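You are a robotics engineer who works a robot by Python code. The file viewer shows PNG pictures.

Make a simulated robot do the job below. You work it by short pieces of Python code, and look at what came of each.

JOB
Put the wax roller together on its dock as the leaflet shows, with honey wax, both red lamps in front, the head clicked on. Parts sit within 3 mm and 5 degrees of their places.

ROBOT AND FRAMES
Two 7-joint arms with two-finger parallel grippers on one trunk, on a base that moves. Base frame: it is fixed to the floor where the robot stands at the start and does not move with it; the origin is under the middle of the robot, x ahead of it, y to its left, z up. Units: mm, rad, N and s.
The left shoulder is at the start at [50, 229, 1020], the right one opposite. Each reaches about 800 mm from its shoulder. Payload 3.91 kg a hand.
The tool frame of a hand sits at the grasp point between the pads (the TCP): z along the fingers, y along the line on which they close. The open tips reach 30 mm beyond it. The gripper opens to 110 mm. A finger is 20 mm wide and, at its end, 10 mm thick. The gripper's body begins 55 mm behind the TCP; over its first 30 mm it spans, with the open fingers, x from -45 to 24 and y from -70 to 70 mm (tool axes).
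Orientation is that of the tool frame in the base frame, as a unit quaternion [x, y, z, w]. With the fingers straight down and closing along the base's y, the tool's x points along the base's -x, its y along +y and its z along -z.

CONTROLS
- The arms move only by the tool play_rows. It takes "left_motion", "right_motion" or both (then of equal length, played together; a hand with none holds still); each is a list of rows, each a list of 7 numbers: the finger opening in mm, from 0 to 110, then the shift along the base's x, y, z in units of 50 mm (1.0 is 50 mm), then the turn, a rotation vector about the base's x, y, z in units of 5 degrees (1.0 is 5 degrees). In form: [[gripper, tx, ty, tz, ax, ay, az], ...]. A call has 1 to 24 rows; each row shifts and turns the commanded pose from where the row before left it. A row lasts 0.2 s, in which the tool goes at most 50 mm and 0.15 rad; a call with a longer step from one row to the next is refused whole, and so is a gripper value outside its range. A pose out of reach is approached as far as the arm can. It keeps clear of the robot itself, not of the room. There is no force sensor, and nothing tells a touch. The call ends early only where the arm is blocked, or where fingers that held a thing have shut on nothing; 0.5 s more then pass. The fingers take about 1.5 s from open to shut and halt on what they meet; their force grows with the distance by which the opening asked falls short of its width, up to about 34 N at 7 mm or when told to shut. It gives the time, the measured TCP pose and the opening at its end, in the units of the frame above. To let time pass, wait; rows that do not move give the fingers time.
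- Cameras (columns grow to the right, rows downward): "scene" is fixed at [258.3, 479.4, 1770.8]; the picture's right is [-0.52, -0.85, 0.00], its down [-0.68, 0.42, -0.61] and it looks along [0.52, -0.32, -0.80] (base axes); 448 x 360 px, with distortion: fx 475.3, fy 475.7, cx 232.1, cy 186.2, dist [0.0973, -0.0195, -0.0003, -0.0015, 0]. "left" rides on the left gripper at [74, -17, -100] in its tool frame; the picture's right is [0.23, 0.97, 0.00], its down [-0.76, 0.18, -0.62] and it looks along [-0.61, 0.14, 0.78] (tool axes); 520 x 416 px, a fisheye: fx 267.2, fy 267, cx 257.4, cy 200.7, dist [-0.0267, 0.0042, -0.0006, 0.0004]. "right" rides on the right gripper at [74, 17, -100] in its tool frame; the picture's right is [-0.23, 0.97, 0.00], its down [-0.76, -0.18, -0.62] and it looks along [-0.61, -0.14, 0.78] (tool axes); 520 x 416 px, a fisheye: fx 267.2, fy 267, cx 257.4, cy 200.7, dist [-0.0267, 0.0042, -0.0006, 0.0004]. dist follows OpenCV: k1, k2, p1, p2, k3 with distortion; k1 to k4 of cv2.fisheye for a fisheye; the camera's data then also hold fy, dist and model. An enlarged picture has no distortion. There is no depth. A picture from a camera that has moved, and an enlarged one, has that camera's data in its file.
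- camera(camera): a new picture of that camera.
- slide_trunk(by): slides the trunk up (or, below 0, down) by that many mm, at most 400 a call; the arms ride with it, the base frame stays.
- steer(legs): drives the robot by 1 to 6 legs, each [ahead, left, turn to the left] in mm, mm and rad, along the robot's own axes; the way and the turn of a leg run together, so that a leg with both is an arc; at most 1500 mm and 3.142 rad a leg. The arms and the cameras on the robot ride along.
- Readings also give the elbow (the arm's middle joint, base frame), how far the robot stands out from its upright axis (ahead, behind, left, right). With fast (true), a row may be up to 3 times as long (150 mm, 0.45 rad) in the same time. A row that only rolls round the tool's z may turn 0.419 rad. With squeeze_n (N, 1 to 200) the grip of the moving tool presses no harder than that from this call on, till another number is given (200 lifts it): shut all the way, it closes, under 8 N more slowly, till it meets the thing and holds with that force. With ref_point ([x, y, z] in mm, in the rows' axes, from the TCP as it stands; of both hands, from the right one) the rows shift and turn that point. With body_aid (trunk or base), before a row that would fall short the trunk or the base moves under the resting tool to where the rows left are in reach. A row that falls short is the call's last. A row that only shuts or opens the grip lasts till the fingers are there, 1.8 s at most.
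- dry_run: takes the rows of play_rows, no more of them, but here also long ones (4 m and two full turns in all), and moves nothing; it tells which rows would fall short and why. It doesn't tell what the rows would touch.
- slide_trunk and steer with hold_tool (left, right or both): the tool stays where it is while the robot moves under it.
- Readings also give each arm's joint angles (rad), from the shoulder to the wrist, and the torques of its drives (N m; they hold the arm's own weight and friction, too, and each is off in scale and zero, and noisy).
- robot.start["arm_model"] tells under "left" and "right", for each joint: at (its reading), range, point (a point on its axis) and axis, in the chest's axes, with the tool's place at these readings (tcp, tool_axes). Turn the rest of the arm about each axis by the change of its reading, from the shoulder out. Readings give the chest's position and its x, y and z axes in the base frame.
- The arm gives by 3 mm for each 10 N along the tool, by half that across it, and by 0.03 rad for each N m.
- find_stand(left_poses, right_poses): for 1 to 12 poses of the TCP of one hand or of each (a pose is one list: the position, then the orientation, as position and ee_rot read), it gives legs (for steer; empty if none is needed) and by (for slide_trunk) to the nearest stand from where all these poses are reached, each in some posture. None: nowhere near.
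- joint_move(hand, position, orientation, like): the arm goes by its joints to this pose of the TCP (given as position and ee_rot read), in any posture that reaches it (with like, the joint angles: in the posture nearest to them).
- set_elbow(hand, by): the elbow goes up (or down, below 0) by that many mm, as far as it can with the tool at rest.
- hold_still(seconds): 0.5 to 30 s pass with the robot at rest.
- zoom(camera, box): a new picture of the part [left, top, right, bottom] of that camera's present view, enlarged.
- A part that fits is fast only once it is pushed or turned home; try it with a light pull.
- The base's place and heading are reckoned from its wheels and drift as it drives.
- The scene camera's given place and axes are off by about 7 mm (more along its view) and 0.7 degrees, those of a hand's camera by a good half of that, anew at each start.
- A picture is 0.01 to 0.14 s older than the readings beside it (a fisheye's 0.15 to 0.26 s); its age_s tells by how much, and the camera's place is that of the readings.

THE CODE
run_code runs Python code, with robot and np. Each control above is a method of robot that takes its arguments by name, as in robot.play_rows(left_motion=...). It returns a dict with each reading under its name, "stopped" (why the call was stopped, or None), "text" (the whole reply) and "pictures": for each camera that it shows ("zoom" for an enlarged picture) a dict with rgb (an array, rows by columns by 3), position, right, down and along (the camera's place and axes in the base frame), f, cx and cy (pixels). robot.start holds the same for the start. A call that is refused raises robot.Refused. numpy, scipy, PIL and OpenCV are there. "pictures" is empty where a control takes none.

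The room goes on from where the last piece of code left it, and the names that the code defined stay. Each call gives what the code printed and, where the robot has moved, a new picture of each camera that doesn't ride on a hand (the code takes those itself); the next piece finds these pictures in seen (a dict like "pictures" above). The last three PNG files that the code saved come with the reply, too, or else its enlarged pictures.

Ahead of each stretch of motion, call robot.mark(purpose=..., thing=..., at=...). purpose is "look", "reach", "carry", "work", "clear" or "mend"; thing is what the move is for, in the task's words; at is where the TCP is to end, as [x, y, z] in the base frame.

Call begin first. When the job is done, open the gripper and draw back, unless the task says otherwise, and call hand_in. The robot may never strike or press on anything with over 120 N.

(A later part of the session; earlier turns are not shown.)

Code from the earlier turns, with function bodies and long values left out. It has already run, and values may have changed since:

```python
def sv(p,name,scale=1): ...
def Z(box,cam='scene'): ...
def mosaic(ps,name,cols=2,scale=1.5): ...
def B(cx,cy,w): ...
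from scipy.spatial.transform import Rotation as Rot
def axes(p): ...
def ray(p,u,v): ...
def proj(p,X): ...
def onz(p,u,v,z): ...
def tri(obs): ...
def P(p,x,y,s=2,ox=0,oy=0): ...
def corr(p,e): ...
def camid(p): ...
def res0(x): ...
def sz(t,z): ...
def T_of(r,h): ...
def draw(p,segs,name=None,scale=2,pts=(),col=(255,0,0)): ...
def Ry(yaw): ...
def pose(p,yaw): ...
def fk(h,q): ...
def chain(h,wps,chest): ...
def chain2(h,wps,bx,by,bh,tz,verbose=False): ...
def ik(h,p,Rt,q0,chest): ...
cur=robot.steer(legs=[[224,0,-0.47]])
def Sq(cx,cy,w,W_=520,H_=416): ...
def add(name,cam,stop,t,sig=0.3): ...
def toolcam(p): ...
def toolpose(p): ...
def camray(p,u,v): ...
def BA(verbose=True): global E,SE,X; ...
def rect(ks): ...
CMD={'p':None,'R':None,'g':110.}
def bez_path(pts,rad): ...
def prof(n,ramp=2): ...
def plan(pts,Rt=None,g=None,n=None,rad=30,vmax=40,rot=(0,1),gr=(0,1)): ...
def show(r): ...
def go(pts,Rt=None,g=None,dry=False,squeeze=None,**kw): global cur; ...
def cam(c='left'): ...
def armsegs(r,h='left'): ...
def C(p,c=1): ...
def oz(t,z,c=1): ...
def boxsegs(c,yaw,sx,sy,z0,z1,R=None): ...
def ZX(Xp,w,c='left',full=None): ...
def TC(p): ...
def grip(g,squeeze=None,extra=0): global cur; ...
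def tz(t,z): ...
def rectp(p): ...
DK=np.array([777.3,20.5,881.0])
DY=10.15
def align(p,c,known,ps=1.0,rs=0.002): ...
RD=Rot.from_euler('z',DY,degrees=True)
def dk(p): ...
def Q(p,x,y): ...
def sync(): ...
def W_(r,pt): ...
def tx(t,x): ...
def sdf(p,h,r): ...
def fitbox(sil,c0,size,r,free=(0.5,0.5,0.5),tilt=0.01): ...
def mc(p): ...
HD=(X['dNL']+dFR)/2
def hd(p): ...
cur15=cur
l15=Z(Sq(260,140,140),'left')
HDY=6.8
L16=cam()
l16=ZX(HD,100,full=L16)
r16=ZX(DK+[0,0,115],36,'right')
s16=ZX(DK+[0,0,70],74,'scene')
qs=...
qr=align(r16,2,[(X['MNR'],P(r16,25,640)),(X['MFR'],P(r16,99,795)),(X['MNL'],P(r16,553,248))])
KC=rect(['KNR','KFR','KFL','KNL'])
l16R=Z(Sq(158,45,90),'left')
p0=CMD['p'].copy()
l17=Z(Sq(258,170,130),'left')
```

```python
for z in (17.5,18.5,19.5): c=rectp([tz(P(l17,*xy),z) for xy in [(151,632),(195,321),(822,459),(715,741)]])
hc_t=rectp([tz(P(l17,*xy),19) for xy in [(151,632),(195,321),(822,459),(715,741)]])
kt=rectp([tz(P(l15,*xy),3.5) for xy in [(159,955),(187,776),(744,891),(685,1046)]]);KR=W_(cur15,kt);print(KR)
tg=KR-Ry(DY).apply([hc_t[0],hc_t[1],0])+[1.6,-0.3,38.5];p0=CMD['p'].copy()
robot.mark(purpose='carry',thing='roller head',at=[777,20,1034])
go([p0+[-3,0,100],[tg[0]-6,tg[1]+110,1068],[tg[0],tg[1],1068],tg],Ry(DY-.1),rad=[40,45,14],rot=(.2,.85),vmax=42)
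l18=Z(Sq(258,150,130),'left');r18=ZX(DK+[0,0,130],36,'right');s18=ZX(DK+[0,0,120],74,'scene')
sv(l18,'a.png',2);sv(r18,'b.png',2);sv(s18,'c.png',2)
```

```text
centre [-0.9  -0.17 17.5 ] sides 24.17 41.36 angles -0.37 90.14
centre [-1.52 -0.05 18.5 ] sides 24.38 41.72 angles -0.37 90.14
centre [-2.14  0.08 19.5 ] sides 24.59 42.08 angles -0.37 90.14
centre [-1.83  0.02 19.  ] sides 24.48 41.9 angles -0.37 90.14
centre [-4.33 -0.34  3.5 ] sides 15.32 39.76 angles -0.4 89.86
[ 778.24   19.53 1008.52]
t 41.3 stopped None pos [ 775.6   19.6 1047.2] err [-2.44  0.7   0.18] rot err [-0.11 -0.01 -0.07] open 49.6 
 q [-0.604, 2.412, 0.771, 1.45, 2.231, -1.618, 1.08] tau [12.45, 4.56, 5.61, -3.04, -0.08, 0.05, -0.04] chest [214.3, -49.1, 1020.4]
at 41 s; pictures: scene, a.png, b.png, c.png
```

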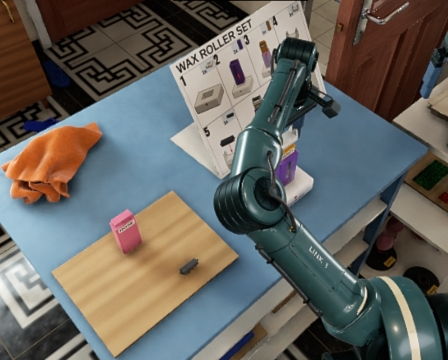

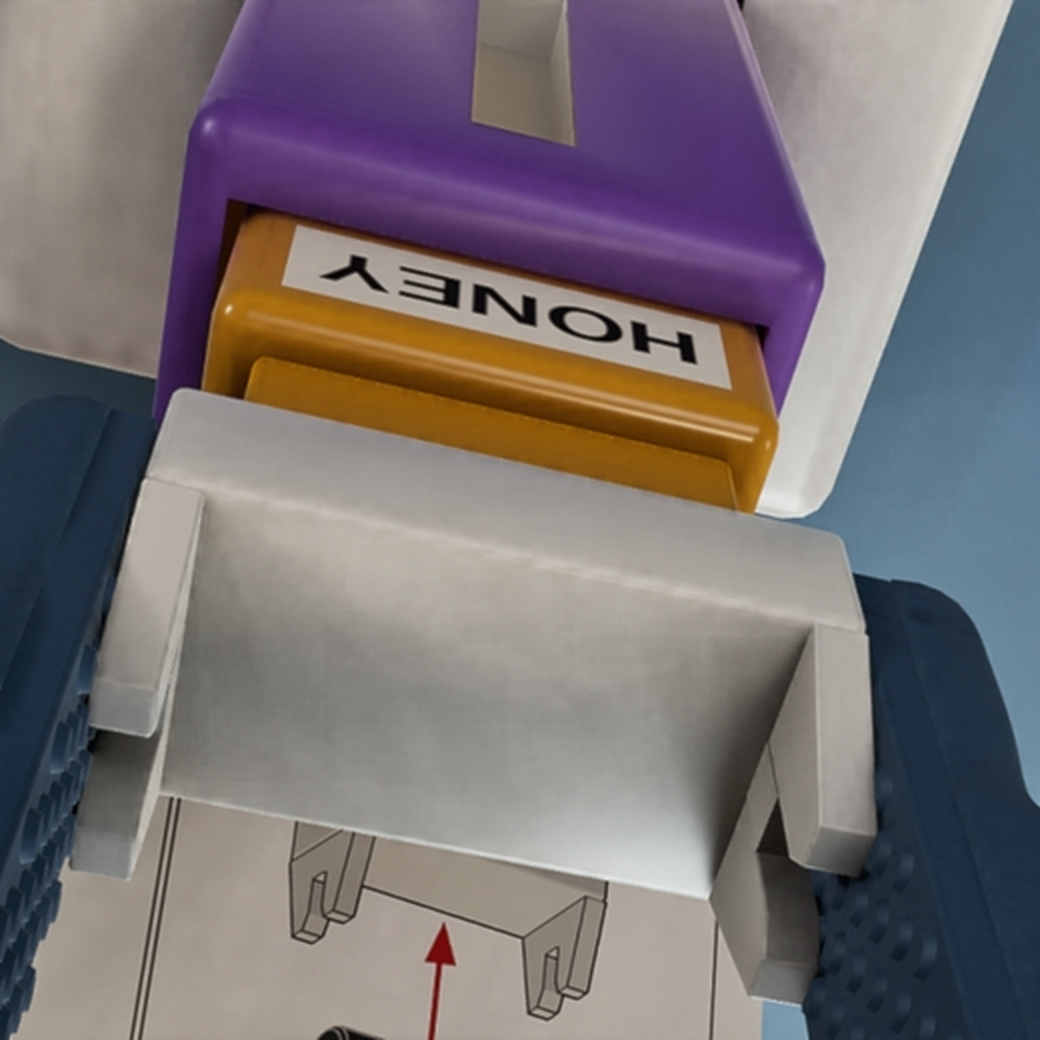

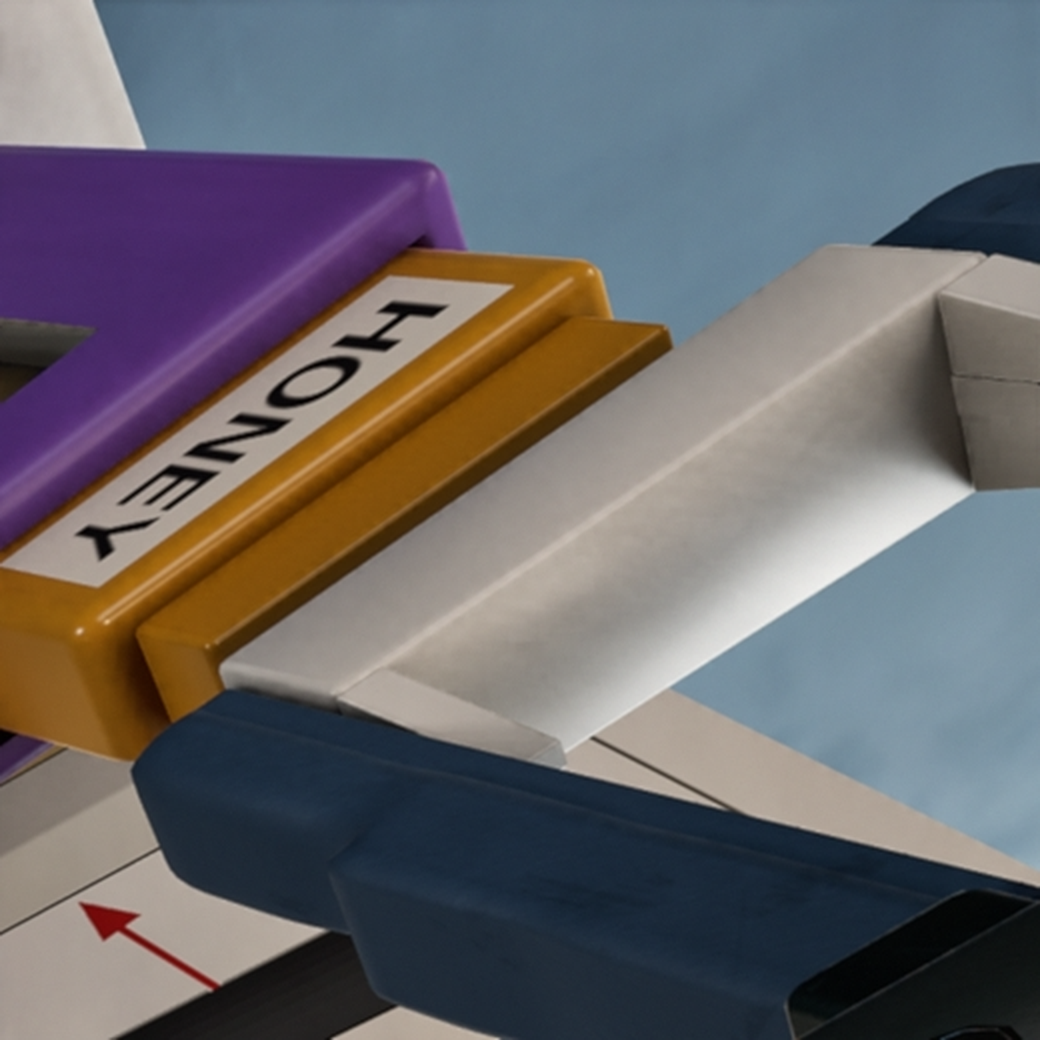

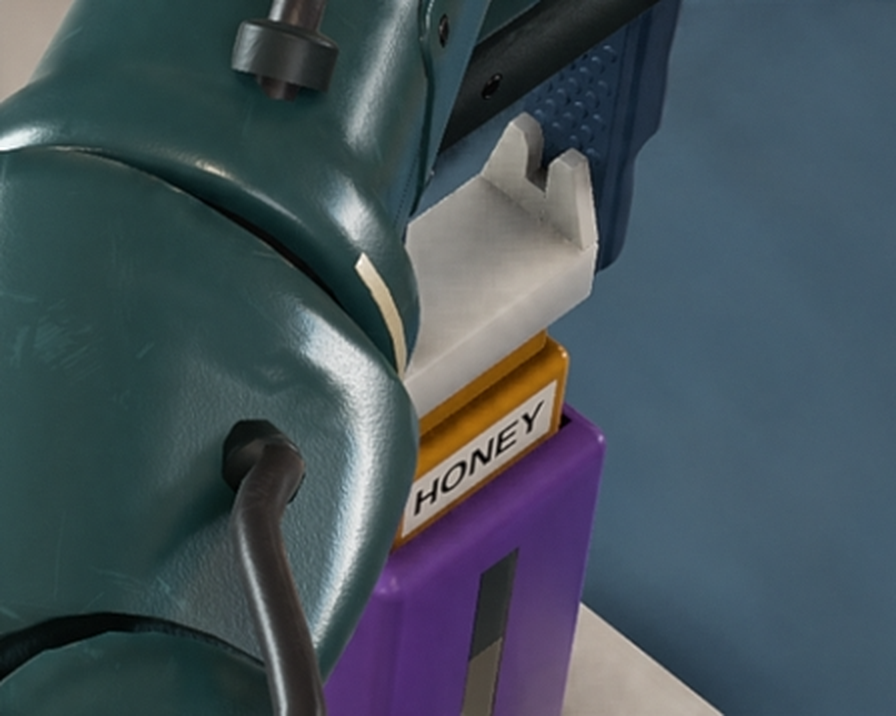

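```python
ql=align(l18,1,[(X['MNR'],P(l18,228,199)),(X['MNL'],P(l18,771,328)),(X['LTR'],P(l18,281,285)),(X['LTL'],P(l18,732,390)),(X['LBR'],P(l18,297,225)),(X['LBL'],P(l18,720,325))])
qr=align(r18,2,[(X['MNL'],P(r18,426,233)),(X['LTR'],P(r18,97,588)),(X['LTL'],P(r18,515,285)),(X['LBL'],P(r18,388,276)),(X['KNR'],P(r18,208,647)),(X['KNL'],P(r18,666,324))])
qs=align(s18,0,[(X['MNR'],P(s18,572,421)),(X['LTR'],P(s18,556,380)),(X['LBR'],P(s18,550,431)),(X['LBL'],P(s18,401,539))],2,.003)
def kc(p): return RD.inv().apply(np.array(p)-KC)
for k,ob in dict(NRi=[P(ql,204,491),P(qr,386,667),P(qs,583,250)],NRo=[P(ql,146,477),P(qr,338,700),P(qs,598,241)],NLi=[P(ql,813,626),P(qr,936,291)],NLo=[P(ql,867,635),P(qr,993,253)],FLi=[P(ql,709,898),P(qr,975,490)],FRi=[P(ql,160,794),P(qs,481,174)],BR=[P(ql,176,387),P(qr,217,666),P(qs,591,295)],BL=[P(ql,843,536),P(qr,828,243)]).items():
    x,e=tri(ob);print(k,kc(x),e)
```

```text
align 1 [ 0.44  1.88 -3.6 ] [-0.03 -0.02  0.03] 11.9
align 2 [0.27 0.12 0.51] [-0.06 -0.05 -0.01] 1.4
align 0 [ 0.79 -0.43 -0.18] [ 0.09  0.11 -0.03] 0.7
NRi [-12.01 -20.13  21.55] [0.86, 0.73, 1.5]
NRo [-11.92 -24.    21.25] [0.83, 0.92, 1.68]
NLi [-10.97  22.15  21.24] [0.27, 0.27]
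NLo [-11.23  25.91  21.49] [0.19, 0.19]
FLi [13.17 21.87 21.85] [0.2, 0.2]
FRi [ 12.72 -20.23  20.93] [1.25, 1.25]
BR [-12.33 -23.95   7.43] [0.91, 0.73, 1.53]
BL [-11.93  25.58   8.35] [0.06, 0.06]
at 41 s; pictures: none, as the robot has not moved
```

```python
ql=align(l18,1,[(X['MNR'],P(l18,228,199)),(X['MNL'],P(l18,771,328)),(X['LTR'],P(l18,281,285)),(X['LTL'],P(l18,732,390)),(X['LBR'],P(l18,297,225)),(X['LBL'],P(l18,720,325))],4,.003)
for z in (19.5,20.5,21.5):
    print(z)
    for k,ob in dict(NRi=[P(ql,204,491),P(qr,386,667),P(qs,583,250)],NLi=[P(ql,813,626),P(qr,936,291)],FLi=[P(ql,709,898),P(qr,975,490)],FRi=[P(ql,160,794),P(qs,481,174)]).items():
        print('  ',k,[kc(onz(*t,KC[2]+z))[:2] for t in ob])
print('label in tool',[tz(P(l18,*xy),1047.2-1008.5+13.7) for xy in [(281,285),(732,390)]])
```

```text
align 1 [ 0.63  2.23 -4.53] [-0.01 -0.09  0.04] 2.1
19.5
   NRi [array([ -9.96, -20.74]), array([ -9.03, -18.55]), array([-12.52, -20.69])]
   NLi [array([-9.71, 22.74]), array([-9.52, 23.61])]
   FLi [array([15.41, 22.7 ]), array([15.43, 23.68])]
   FRi [array([ 15.62, -20.63]), array([ 12.13, -20.57])]
20.5
   NRi [array([-10.47, -20.68]), array([ -9.99, -19.13]), array([-13.09, -19.94])]
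   NLi [array([-10.22,  22.44]), array([-10.49,  22.87])]
   FLi [array([14.69, 22.4 ]), array([14.37, 22.93])]
   FRi [array([ 14.89, -20.57]), array([ 11.53, -19.82])]
21.5
   NRi [array([-10.99, -20.62]), array([-10.96, -19.71]), array([-13.66, -19.18])]
   NLi [array([-10.74,  22.14]), array([-11.45,  22.12])]
   FLi [array([13.96, 22.1 ]), array([13.31, 22.18])]
   FRi [array([ 14.17, -20.52]), array([ 10.93, -19.06])]
label in tool [array([ 12.13, -19.31,  52.4 ]), array([12.15, 17.54, 52.4 ])]
at 41 s; pictures: none, as the robot has not moved
```

```python
import time
time.sleep(0.6)
l18b=Z(Sq(258,150,130),'left');r18b=ZX(DK+[0,0,130],36,'right');s18b=ZX(DK+[0,0,120],74,'scene')
for a,b in [(l18,l18b),(r18,r18b),(s18,s18b)]: print(np.abs(a['rgb'].astype(float)-b['rgb']).mean(),a['age_s'],b['age_s'],a['position'],b['position'])
print(robot.camera(camera='left')['taken'])
sv(l18b,'a.png',2);sv(r18b,'b.png',2);sv(s18b,'c.png',2)
```

```text
0.8463301282051282 0.25 0.25 [ 705.2   -8.6 1147.6] [ 705.2   -8.6 1147.6]
2.1857581360946745 0.223 0.223 [ 554.7 -191.1 1282.8] [ 554.7 -191.1 1282.8]
0.8297752061718542 0.079 0.079 [ 258.3  479.4 1770.8] [ 258.3  479.4 1770.8]
at 41 s; pictures: a.png, b.png, c.png
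```

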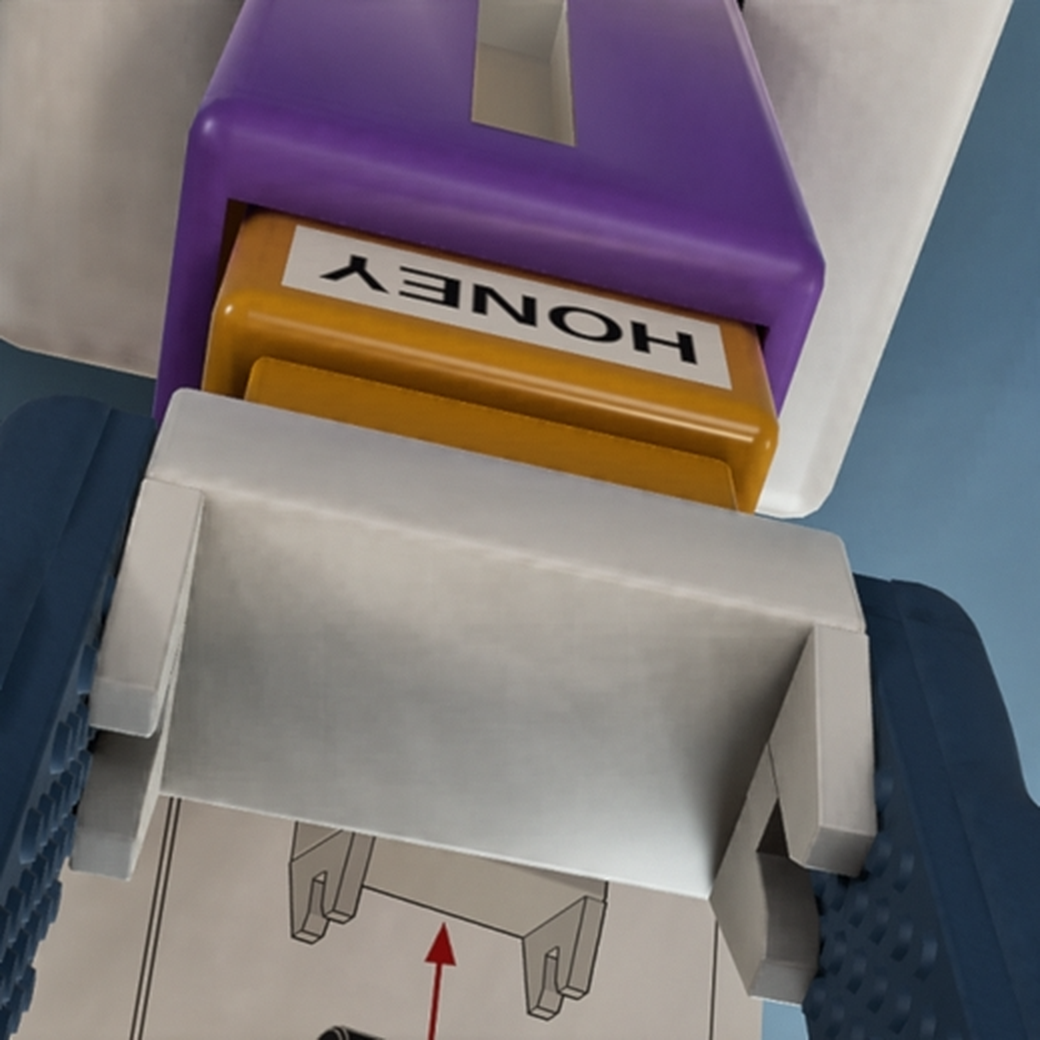

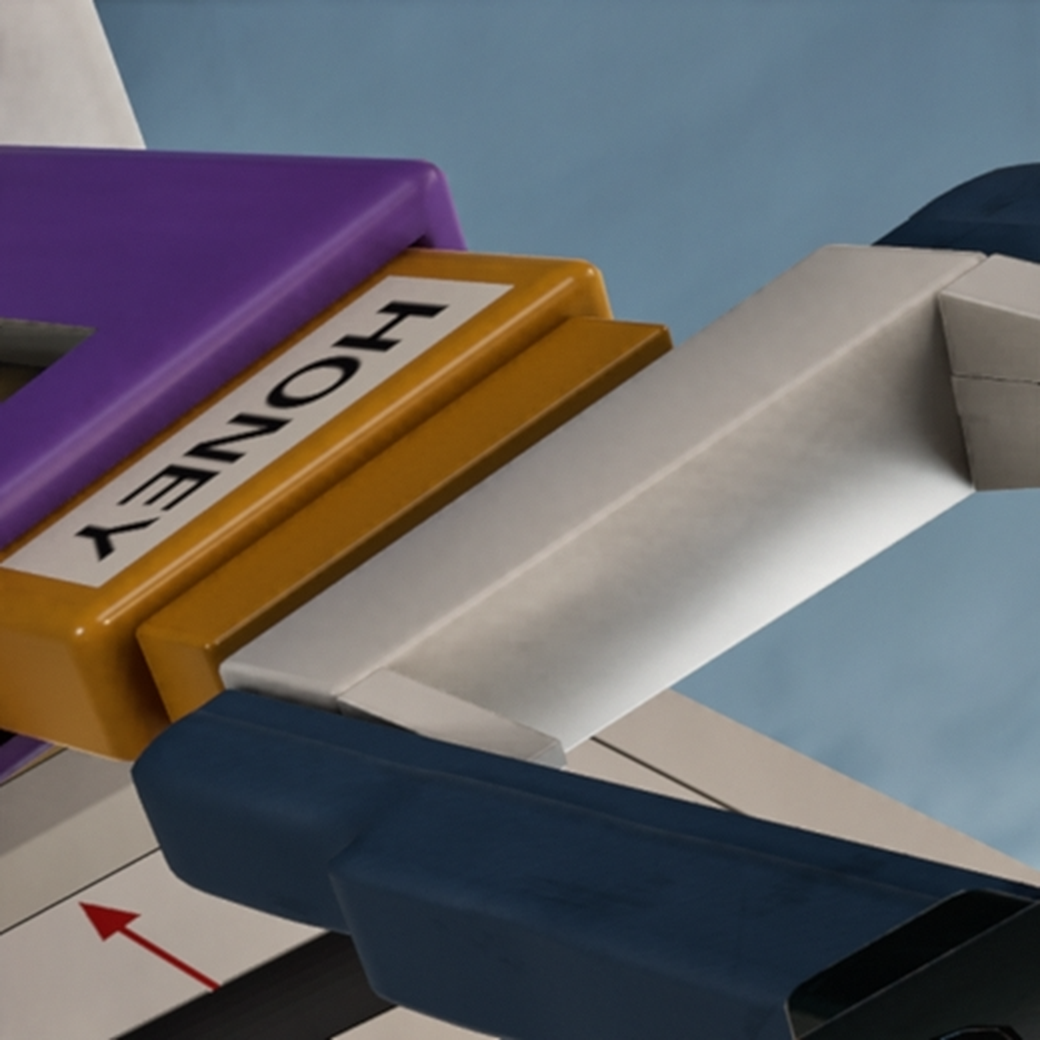

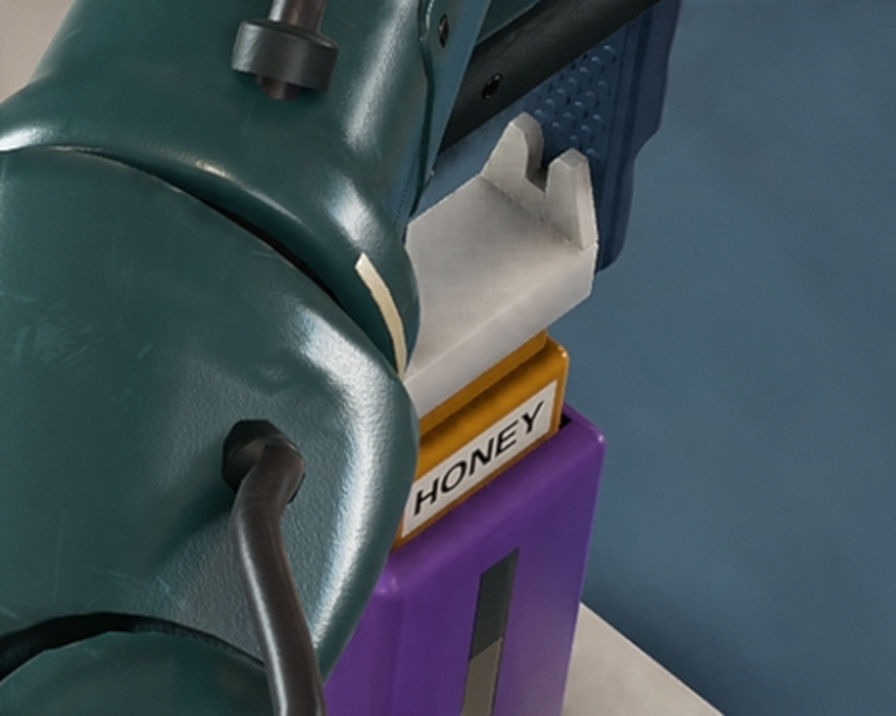

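```python
def rest(t=0.5):
    global cur
    cur=robot.hold_still(seconds=t);show(cur)
rest()
l18b=Z(Sq(258,150,130),'left');r18b=ZX(DK+[0,0,130],36,'right');s18b=ZX(DK+[0,0,120],74,'scene')
for a,b in [(l18,l18b),(r18,r18b),(s18,s18b)]: print(np.abs(a['rgb'].astype(float)-b['rgb']).mean(),a['age_s'],b['age_s'],a['position'],b['position'])
sv(l18b,'a.png',2);sv(r18b,'b.png',2);sv(s18b,'c.png',2)
```

```text
t 41.8 stopped None pos [ 775.5   19.8 1047.3] err [-2.54  0.9   0.28] rot err [-0.11 -0.01 -0.18] open 49.6 
 q [-0.604, 2.412, 0.771, 1.45, 2.231, -1.618, 1.079] tau [12.87, 5.31, 5.46, -3.52, -0.05, -0.04, -0.06] chest [214.2, -49.2, 1020.3]
13.834447731755423 0.25 0.224 [ 705.2   -8.6 1147.6] [ 705.1   -8.4 1147.8]
15.271342455621301 0.223 0.231 [ 554.7 -191.1 1282.8] [ 554.7 -191.5 1282.7]
1.5602678571428572 0.079 0.087 [ 258.3  479.4 1770.8] [ 258.3  479.4 1770.8]
at 42 s; pictures: scene, a.png, b.png, c.png
```

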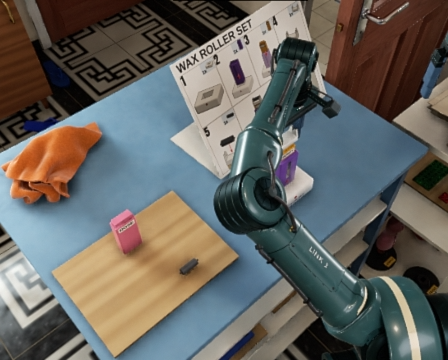

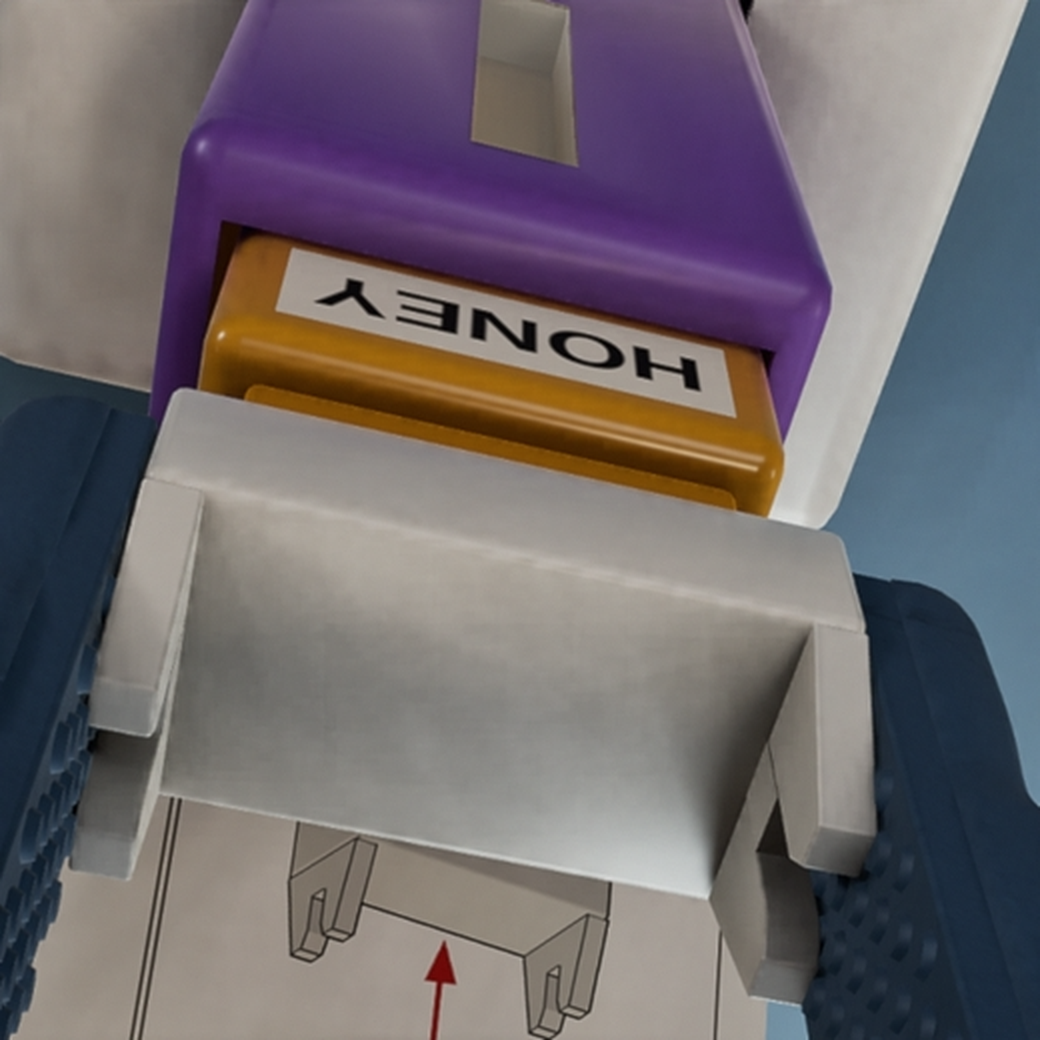

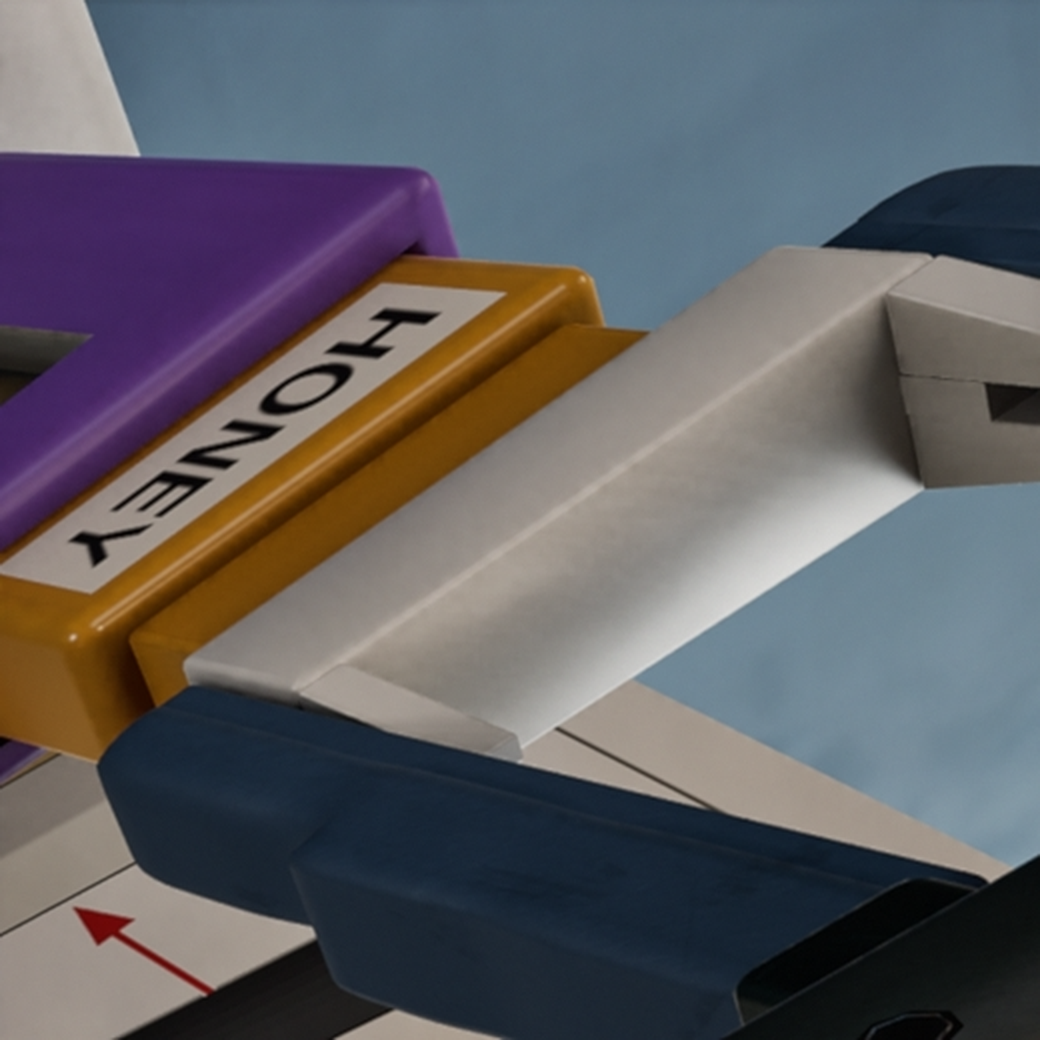

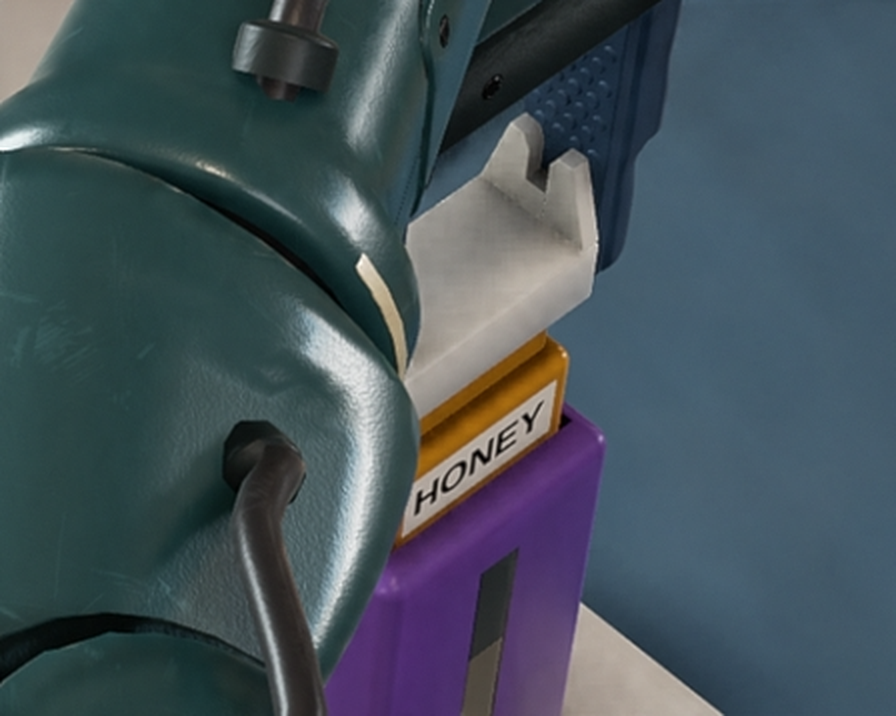

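```python
ql=align(l18b,1,[(X['MNR'],P(l18b,221,220)),(X['MNL'],P(l18b,777,353)),(X['LTR'],P(l18b,275,310)),(X['LTL'],P(l18b,737,418)),(X['LBR'],P(l18b,291,247)),(X['LBL'],P(l18b,724,350))],2,.003)
qr=align(r18b,2,[(X['MNL'],P(r18b,418,240)),(X['LTR'],P(r18b,91,594)),(X['LTL'],P(r18b,507,292)),(X['LBL'],P(r18b,381,283))])
qs=align(s18b,0,[(X['MNR'],P(s18b,572,421)),(X['LTR'],P(s18b,556,380)),(X['LBR'],P(s18b,550,431)),(X['LBL'],P(s18b,401,539))],2,.003)
for k,ob in dict(NRi=[P(ql,204,491),P(qr,346,663),P(qs,584,251)],NRo=[P(ql,146,477),P(qr,299,695),P(qs,598,243)],NLi=[P(ql,813,626),P(qr,885,293)],NLo=[P(ql,867,635),P(qr,940,255)],FLi=[P(ql,709,898),P(qr,924,489)],FRi=[P(ql,160,794),P(qs,481,175)],BR=[P(ql,176,387),P(qr,182,662),P(qs,592,296)],BL=[P(ql,843,536),P(qr,778,245)]).items():
    x,e=tri(ob);print(k,kc(x),e)
```

```text
align 1 [ 0.37 -1.06 -0.36] [ 0.03 -0.05 -0.06] 1.4
align 2 [ 0.19 -0.15  0.34] [-0.02 -0.03  0.  ] 0.9
align 0 [ 0.79 -0.43 -0.18] [ 0.09  0.11 -0.03] 0.7
NRi [-12.75 -20.57  19.52] [0.14, 0.07, 0.09]
NRo [-12.56 -24.35  19.  ] [0.09, 0.22, 0.24]
NLi [-12.26  21.49  18.8 ] [0.16, 0.16]
NLo [-12.52  25.24  18.98] [0.12, 0.12]
FLi [11.75 21.24 19.22] [0.01, 0.01]
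FRi [ 11.86 -20.33  19.54] [0.07, 0.07]
BR [-13.12 -24.34   5.54] [0.19, 0.05, 0.15]
BL [-13.    25.07   5.49] [0.02, 0.02]
at 42 s; pictures: none, as the robot has not moved
```

```python
d=RD.apply([0.2,-0.2,0]);p0=CMD['p'].copy();zfree=cur['left_position'][2];tau0=np.array(cur['left_joint torques'])
go([p0+d+[0,0,-9]],n=4)
rest()
l19=Z(Sq(258,150,130),'left');r19=ZX(DK+[0,0,130],36,'right');s19=ZX(DK+[0,0,120],74,'scene')
sv(l19,'a.png',1.5);sv(r19,'b.png',1.5);sv(s19,'c.png',2)
```

```text
t 42.7 stopped None pos [ 776.2   20.6 1039.1] err [-2.07  1.86  1.08] rot err [-0.22 -0.13 -0.18] open 49.6 
 q [-0.611, 2.405, 0.766, 1.468, 2.224, -1.597, 1.084] tau [10.45, 5.2, 4.52, -2.85, -0.01, 0.01, -0.05] chest [213.9, -49.2, 1020.5]
t 43.2 stopped None pos [ 776.3   19.1 1038.8] err [-1.97  0.36  0.78] rot err [-0.22 -0.13 -0.18] open 49.6 
 q [-0.611, 2.405, 0.764, 1.471, 2.222, -1.595, 1.086] tau [10.32, 4.46, 4.5, -2.39, 0.07, 0.04, -0.03] chest [213.9, -49.2, 1020.4]
at 43 s; pictures: scene, a.png, b.png, c.png
```

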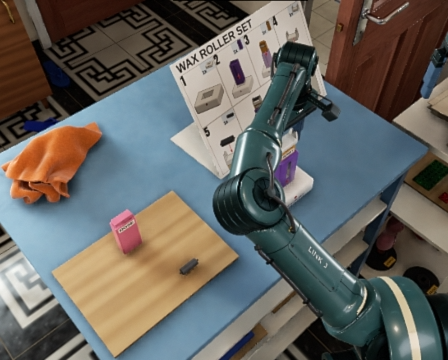

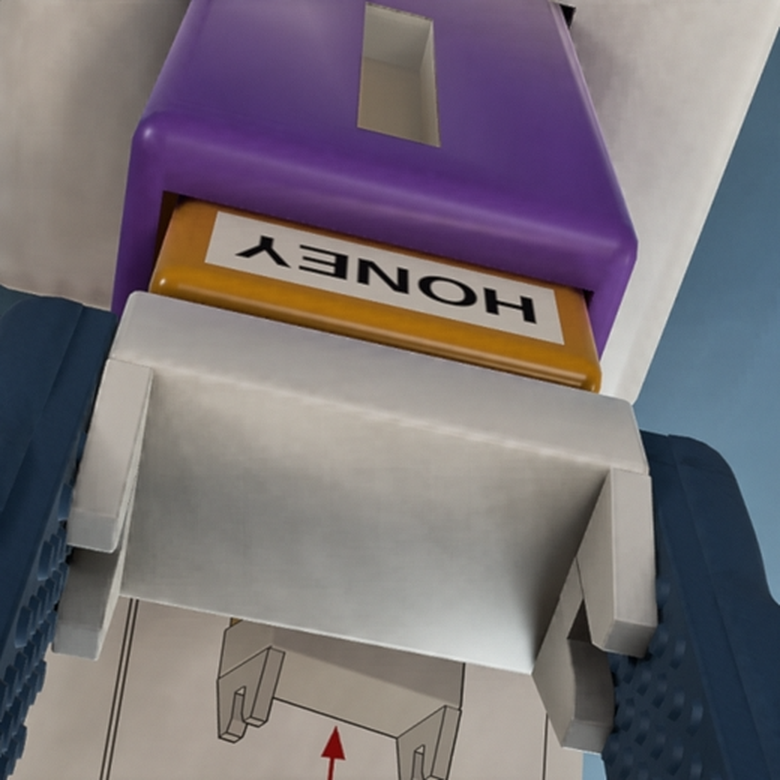

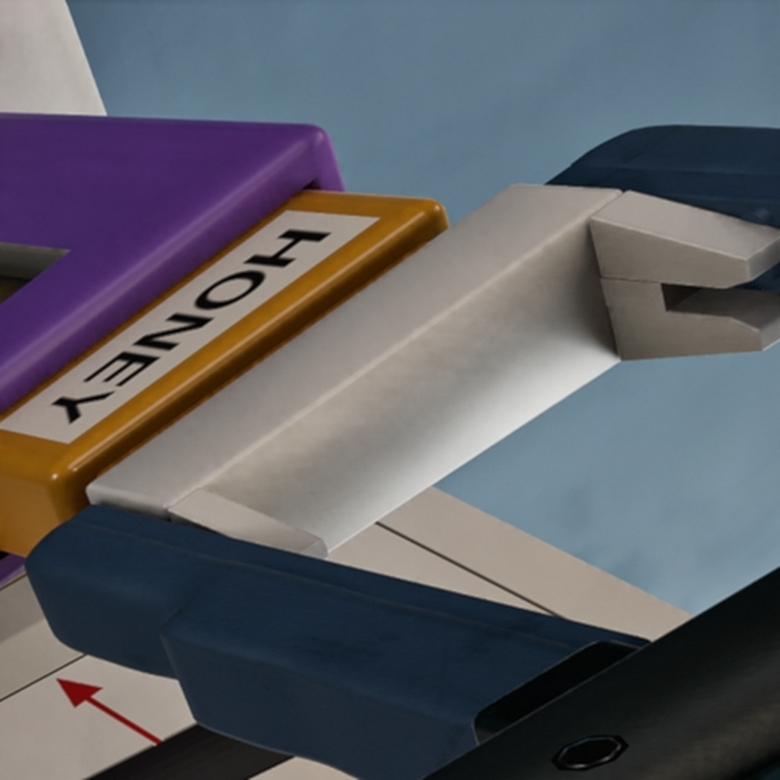

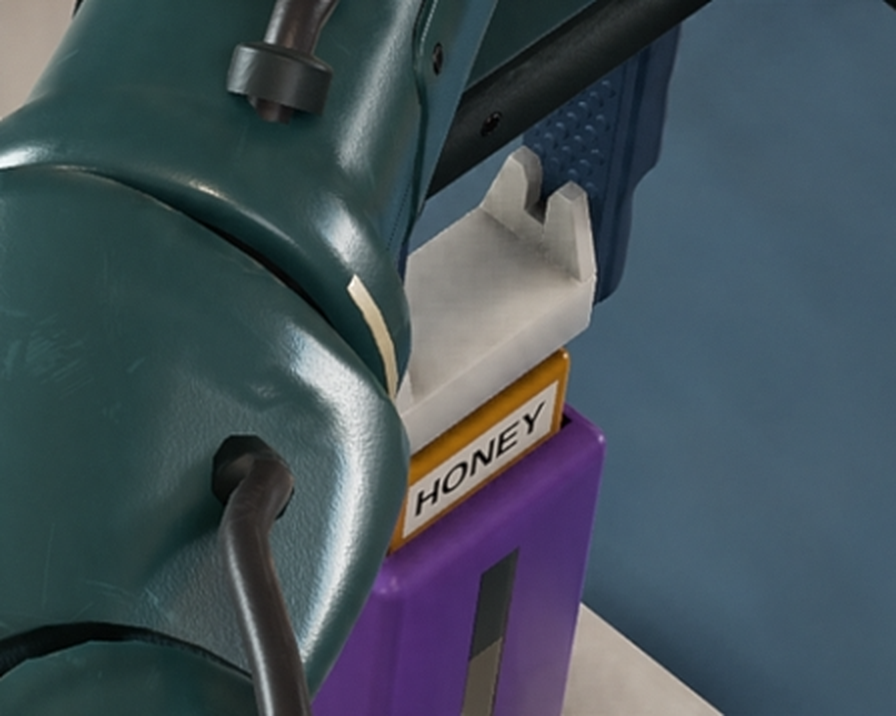

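```python
ql=align(l19,1,[(X['MNR'],Q(l19,164,191)),(X['MNL'],Q(l19,595,292)),(X['LTR'],Q(l19,204,262)),(X['LTL'],Q(l19,565,346)),(X['LBR'],Q(l19,218,211)),(X['LBL'],Q(l19,554,290))],2,.003)
qr=align(r19,2,[(X['MNL'],Q(r19,315,178)),(X['LTR'],Q(r19,69,444)),(X['LTL'],Q(r19,382,218)),(X['LBL'],Q(r19,287,210))])
for k,ob in dict(NRi=[Q(ql,153,368),Q(qr,201,487)],NLi=[Q(ql,610,469),Q(qr,588,219)],FLi=[Q(ql,532,673),Q(qr,620,361)],BR=[Q(ql,132,290),Q(qr,85,487)],BL=[Q(ql,632,402),Q(qr,513,183)]).items():
    x,e=tri(ob);print(k,kc(x),e)
def force(r,tau0):
    q=np.array(r['left_joint angles']);t0=fk('left',q)[0];J=np.array([(fk('left',q+1e-4*np.eye(7)[i])[0]-t0)/1e-4/1000 for i in range(7)])
    w=1/np.array([.4,.4,.3,.25,.07,.07,.05])
    F=np.linalg.lstsq(J*w[:,None],(np.array(r['left_joint torques'])-tau0)*w,rcond=None)[0];return np.array(r['chest axes']).T@F
tau0=np.array([12.7,4.8,5.6,-3.3,-0.07,0.02,-0.04]);print(force(cur,tau0))
```

```text
align 1 [ 0.79  1.26 -0.6 ] [-0.   -0.04 -0.14] 3.1
align 2 [ 0.28 -0.16  0.42] [-0.04 -0.03 -0.  ] 1.1
NRi [-12.53 -21.11  11.11] [0.08, 0.08]
NLi [-11.98  21.02  10.5 ] [0.09, 0.09]
FLi [12.21 20.86 10.79] [0.04, 0.04]
BR [-12.9  -24.9   -2.69] [0.12, 0.12]
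BL [-12.64  24.68  -2.98] [0.04, 0.04]
[-0.41 -0.5  -5.14]
at 43 s; pictures: none, as the robot has not moved
```

```python
robot.mark(purpose='work',thing='roller head',at=[776,19,1032])
p0=CMD['p'].copy()
go([p0+[0,0,-12]],n=6);print(force(cur,tau0))
rest();print(force(cur,tau0))
l20=Z(Sq(258,150,130),'left');r20=ZX(DK+[0,0,130],36,'right');s20=ZX(DK+[0,0,120],74,'scene')
sv(l20,'a.png',1.5);sv(r20,'b.png',1.5);sv(s20,'c.png',2)
```

```text
t 44.7 stopped None pos [ 777.2   18.9 1032.3] err [-1.07  0.16  6.28] rot err [-0.09 -0.24 -0.18] open 49.6 
 q [-0.618, 2.402, 0.761, 1.482, 2.217, -1.58, 1.089] tau [6.55, 4.92, 3.12, -1.44, 0.21, 0.43, -0.04] chest [213.0, -48.7, 1020.5]
[  0.45  -2.67 -12.68]
t 45.2 stopped None pos [ 777.3   18.9 1032.3] err [-0.97  0.16  6.28] rot err [-0.09 -0.24 -0.18] open 49.6 
 q [-0.618, 2.403, 0.761, 1.48, 2.217, -1.58, 1.089] tau [6.9, 4.93, 3.07, -1.16, 0.15, 0.49, -0.04] chest [213.1, -48.7, 1020.5]
[  0.74  -2.77 -12.75]
at 45 s; pictures: scene, a.png, b.png, c.png
```

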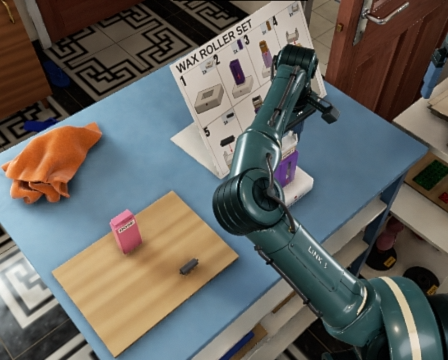

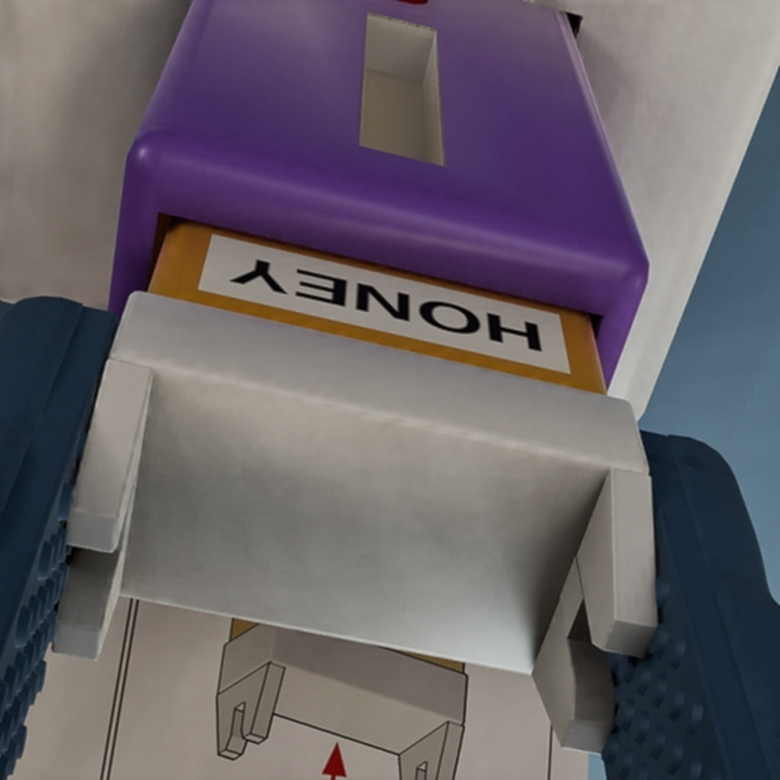

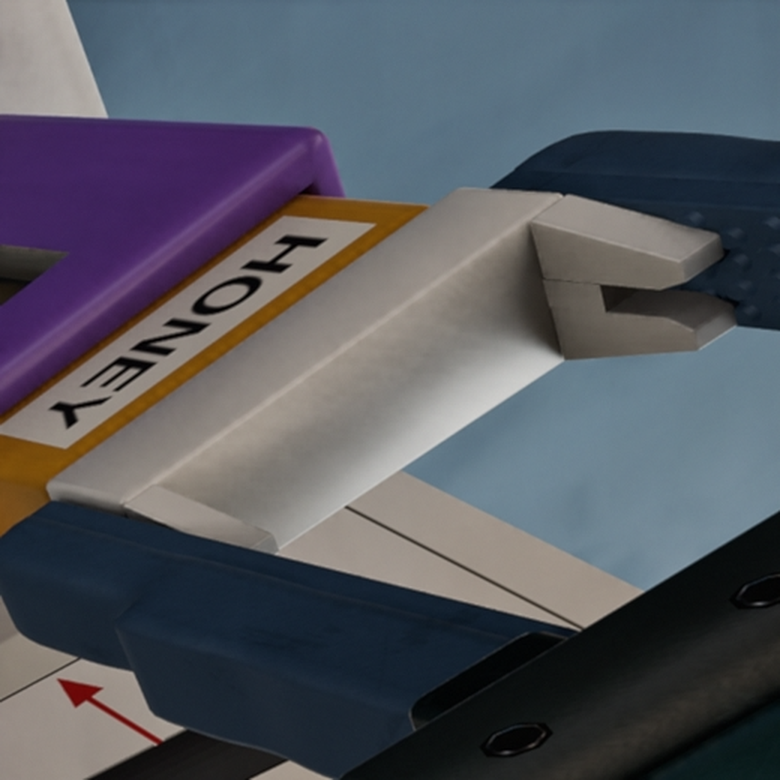

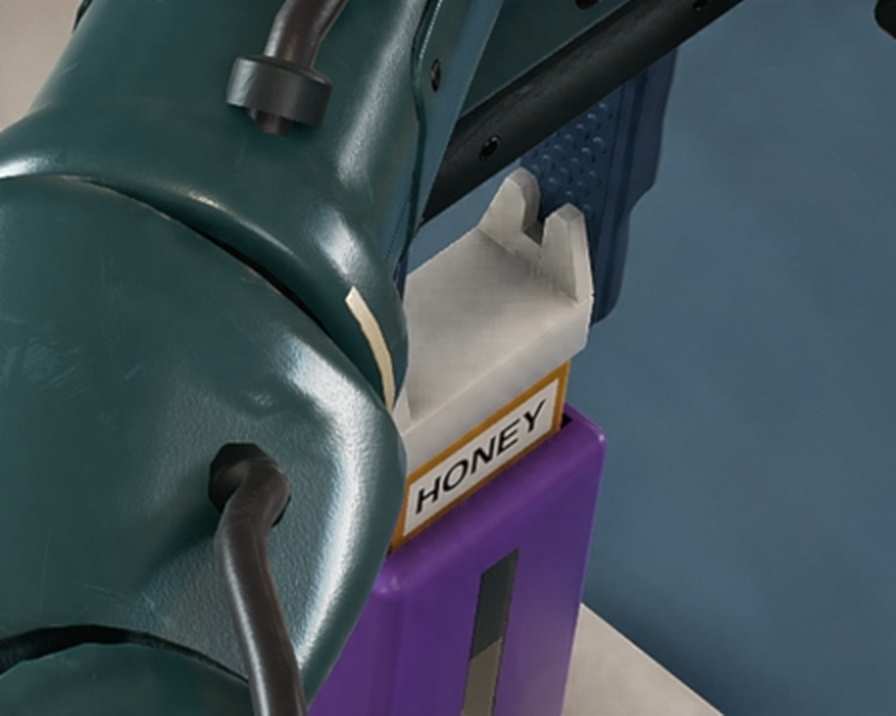

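```python
p0=CMD['p'].copy()
go([p0+[0,0,-4.5]],n=3);print(force(cur,tau0))
robot.mark(purpose='work',thing='roller head',at=[777,19,1037])
go([[p0[0],p0[1],1037.0]],n=5)
rest();print(force(cur,tau0))
l21=Z(Sq(258,150,130),'left');r21=ZX(DK+[0,0,130],36,'right');s21=ZX(DK+[0,0,120],74,'scene')
sv(l21,'a.png',1.5);sv(r21,'b.png',1.5);sv(s21,'c.png',2)
```

```text
t 45.9 stopped None pos [ 777.2   18.8 1032.1] err [-1.07  0.06 10.58] rot err [ 0.04 -0.46 -0.18] open 49.6 
 q [-0.62, 2.403, 0.759, 1.482, 2.215, -1.578, 1.089] tau [4.11, 3.74, 1.16, 0.15, 0.03, 0.65, -0.11] chest [212.7, -48.7, 1020.6]
[  1.72  -2.89 -20.09]
t 47.3 stopped None pos [ 776.7   19.5 1037.5] err [-1.57  0.76  0.5 ] rot err [-0.1  -0.12 -0.18] open 49.6 
 q [-0.614, 2.407, 0.761, 1.466, 2.225, -1.595, 1.082] tau [13.5, 5.51, 6.08, -3.8, -0.1, -0.01, -0.02] chest [214.1, -48.6, 1019.6]
t 47.8 stopped None pos [ 776.7   19.4 1037.7] err [-1.57  0.66  0.7 ] rot err [-0.1  -0.12 -0.18] open 49.6 
 q [-0.613, 2.407, 0.761, 1.466, 2.225, -1.595, 1.082] tau [13.01, 5.18, 5.99, -3.64, -0.1, 0.05, -0.04] chest [214.1, -48.6, 1019.6]
[ 0.23 -0.11  1.21]
at 48 s; pictures: scene, a.png, b.png, c.png
```

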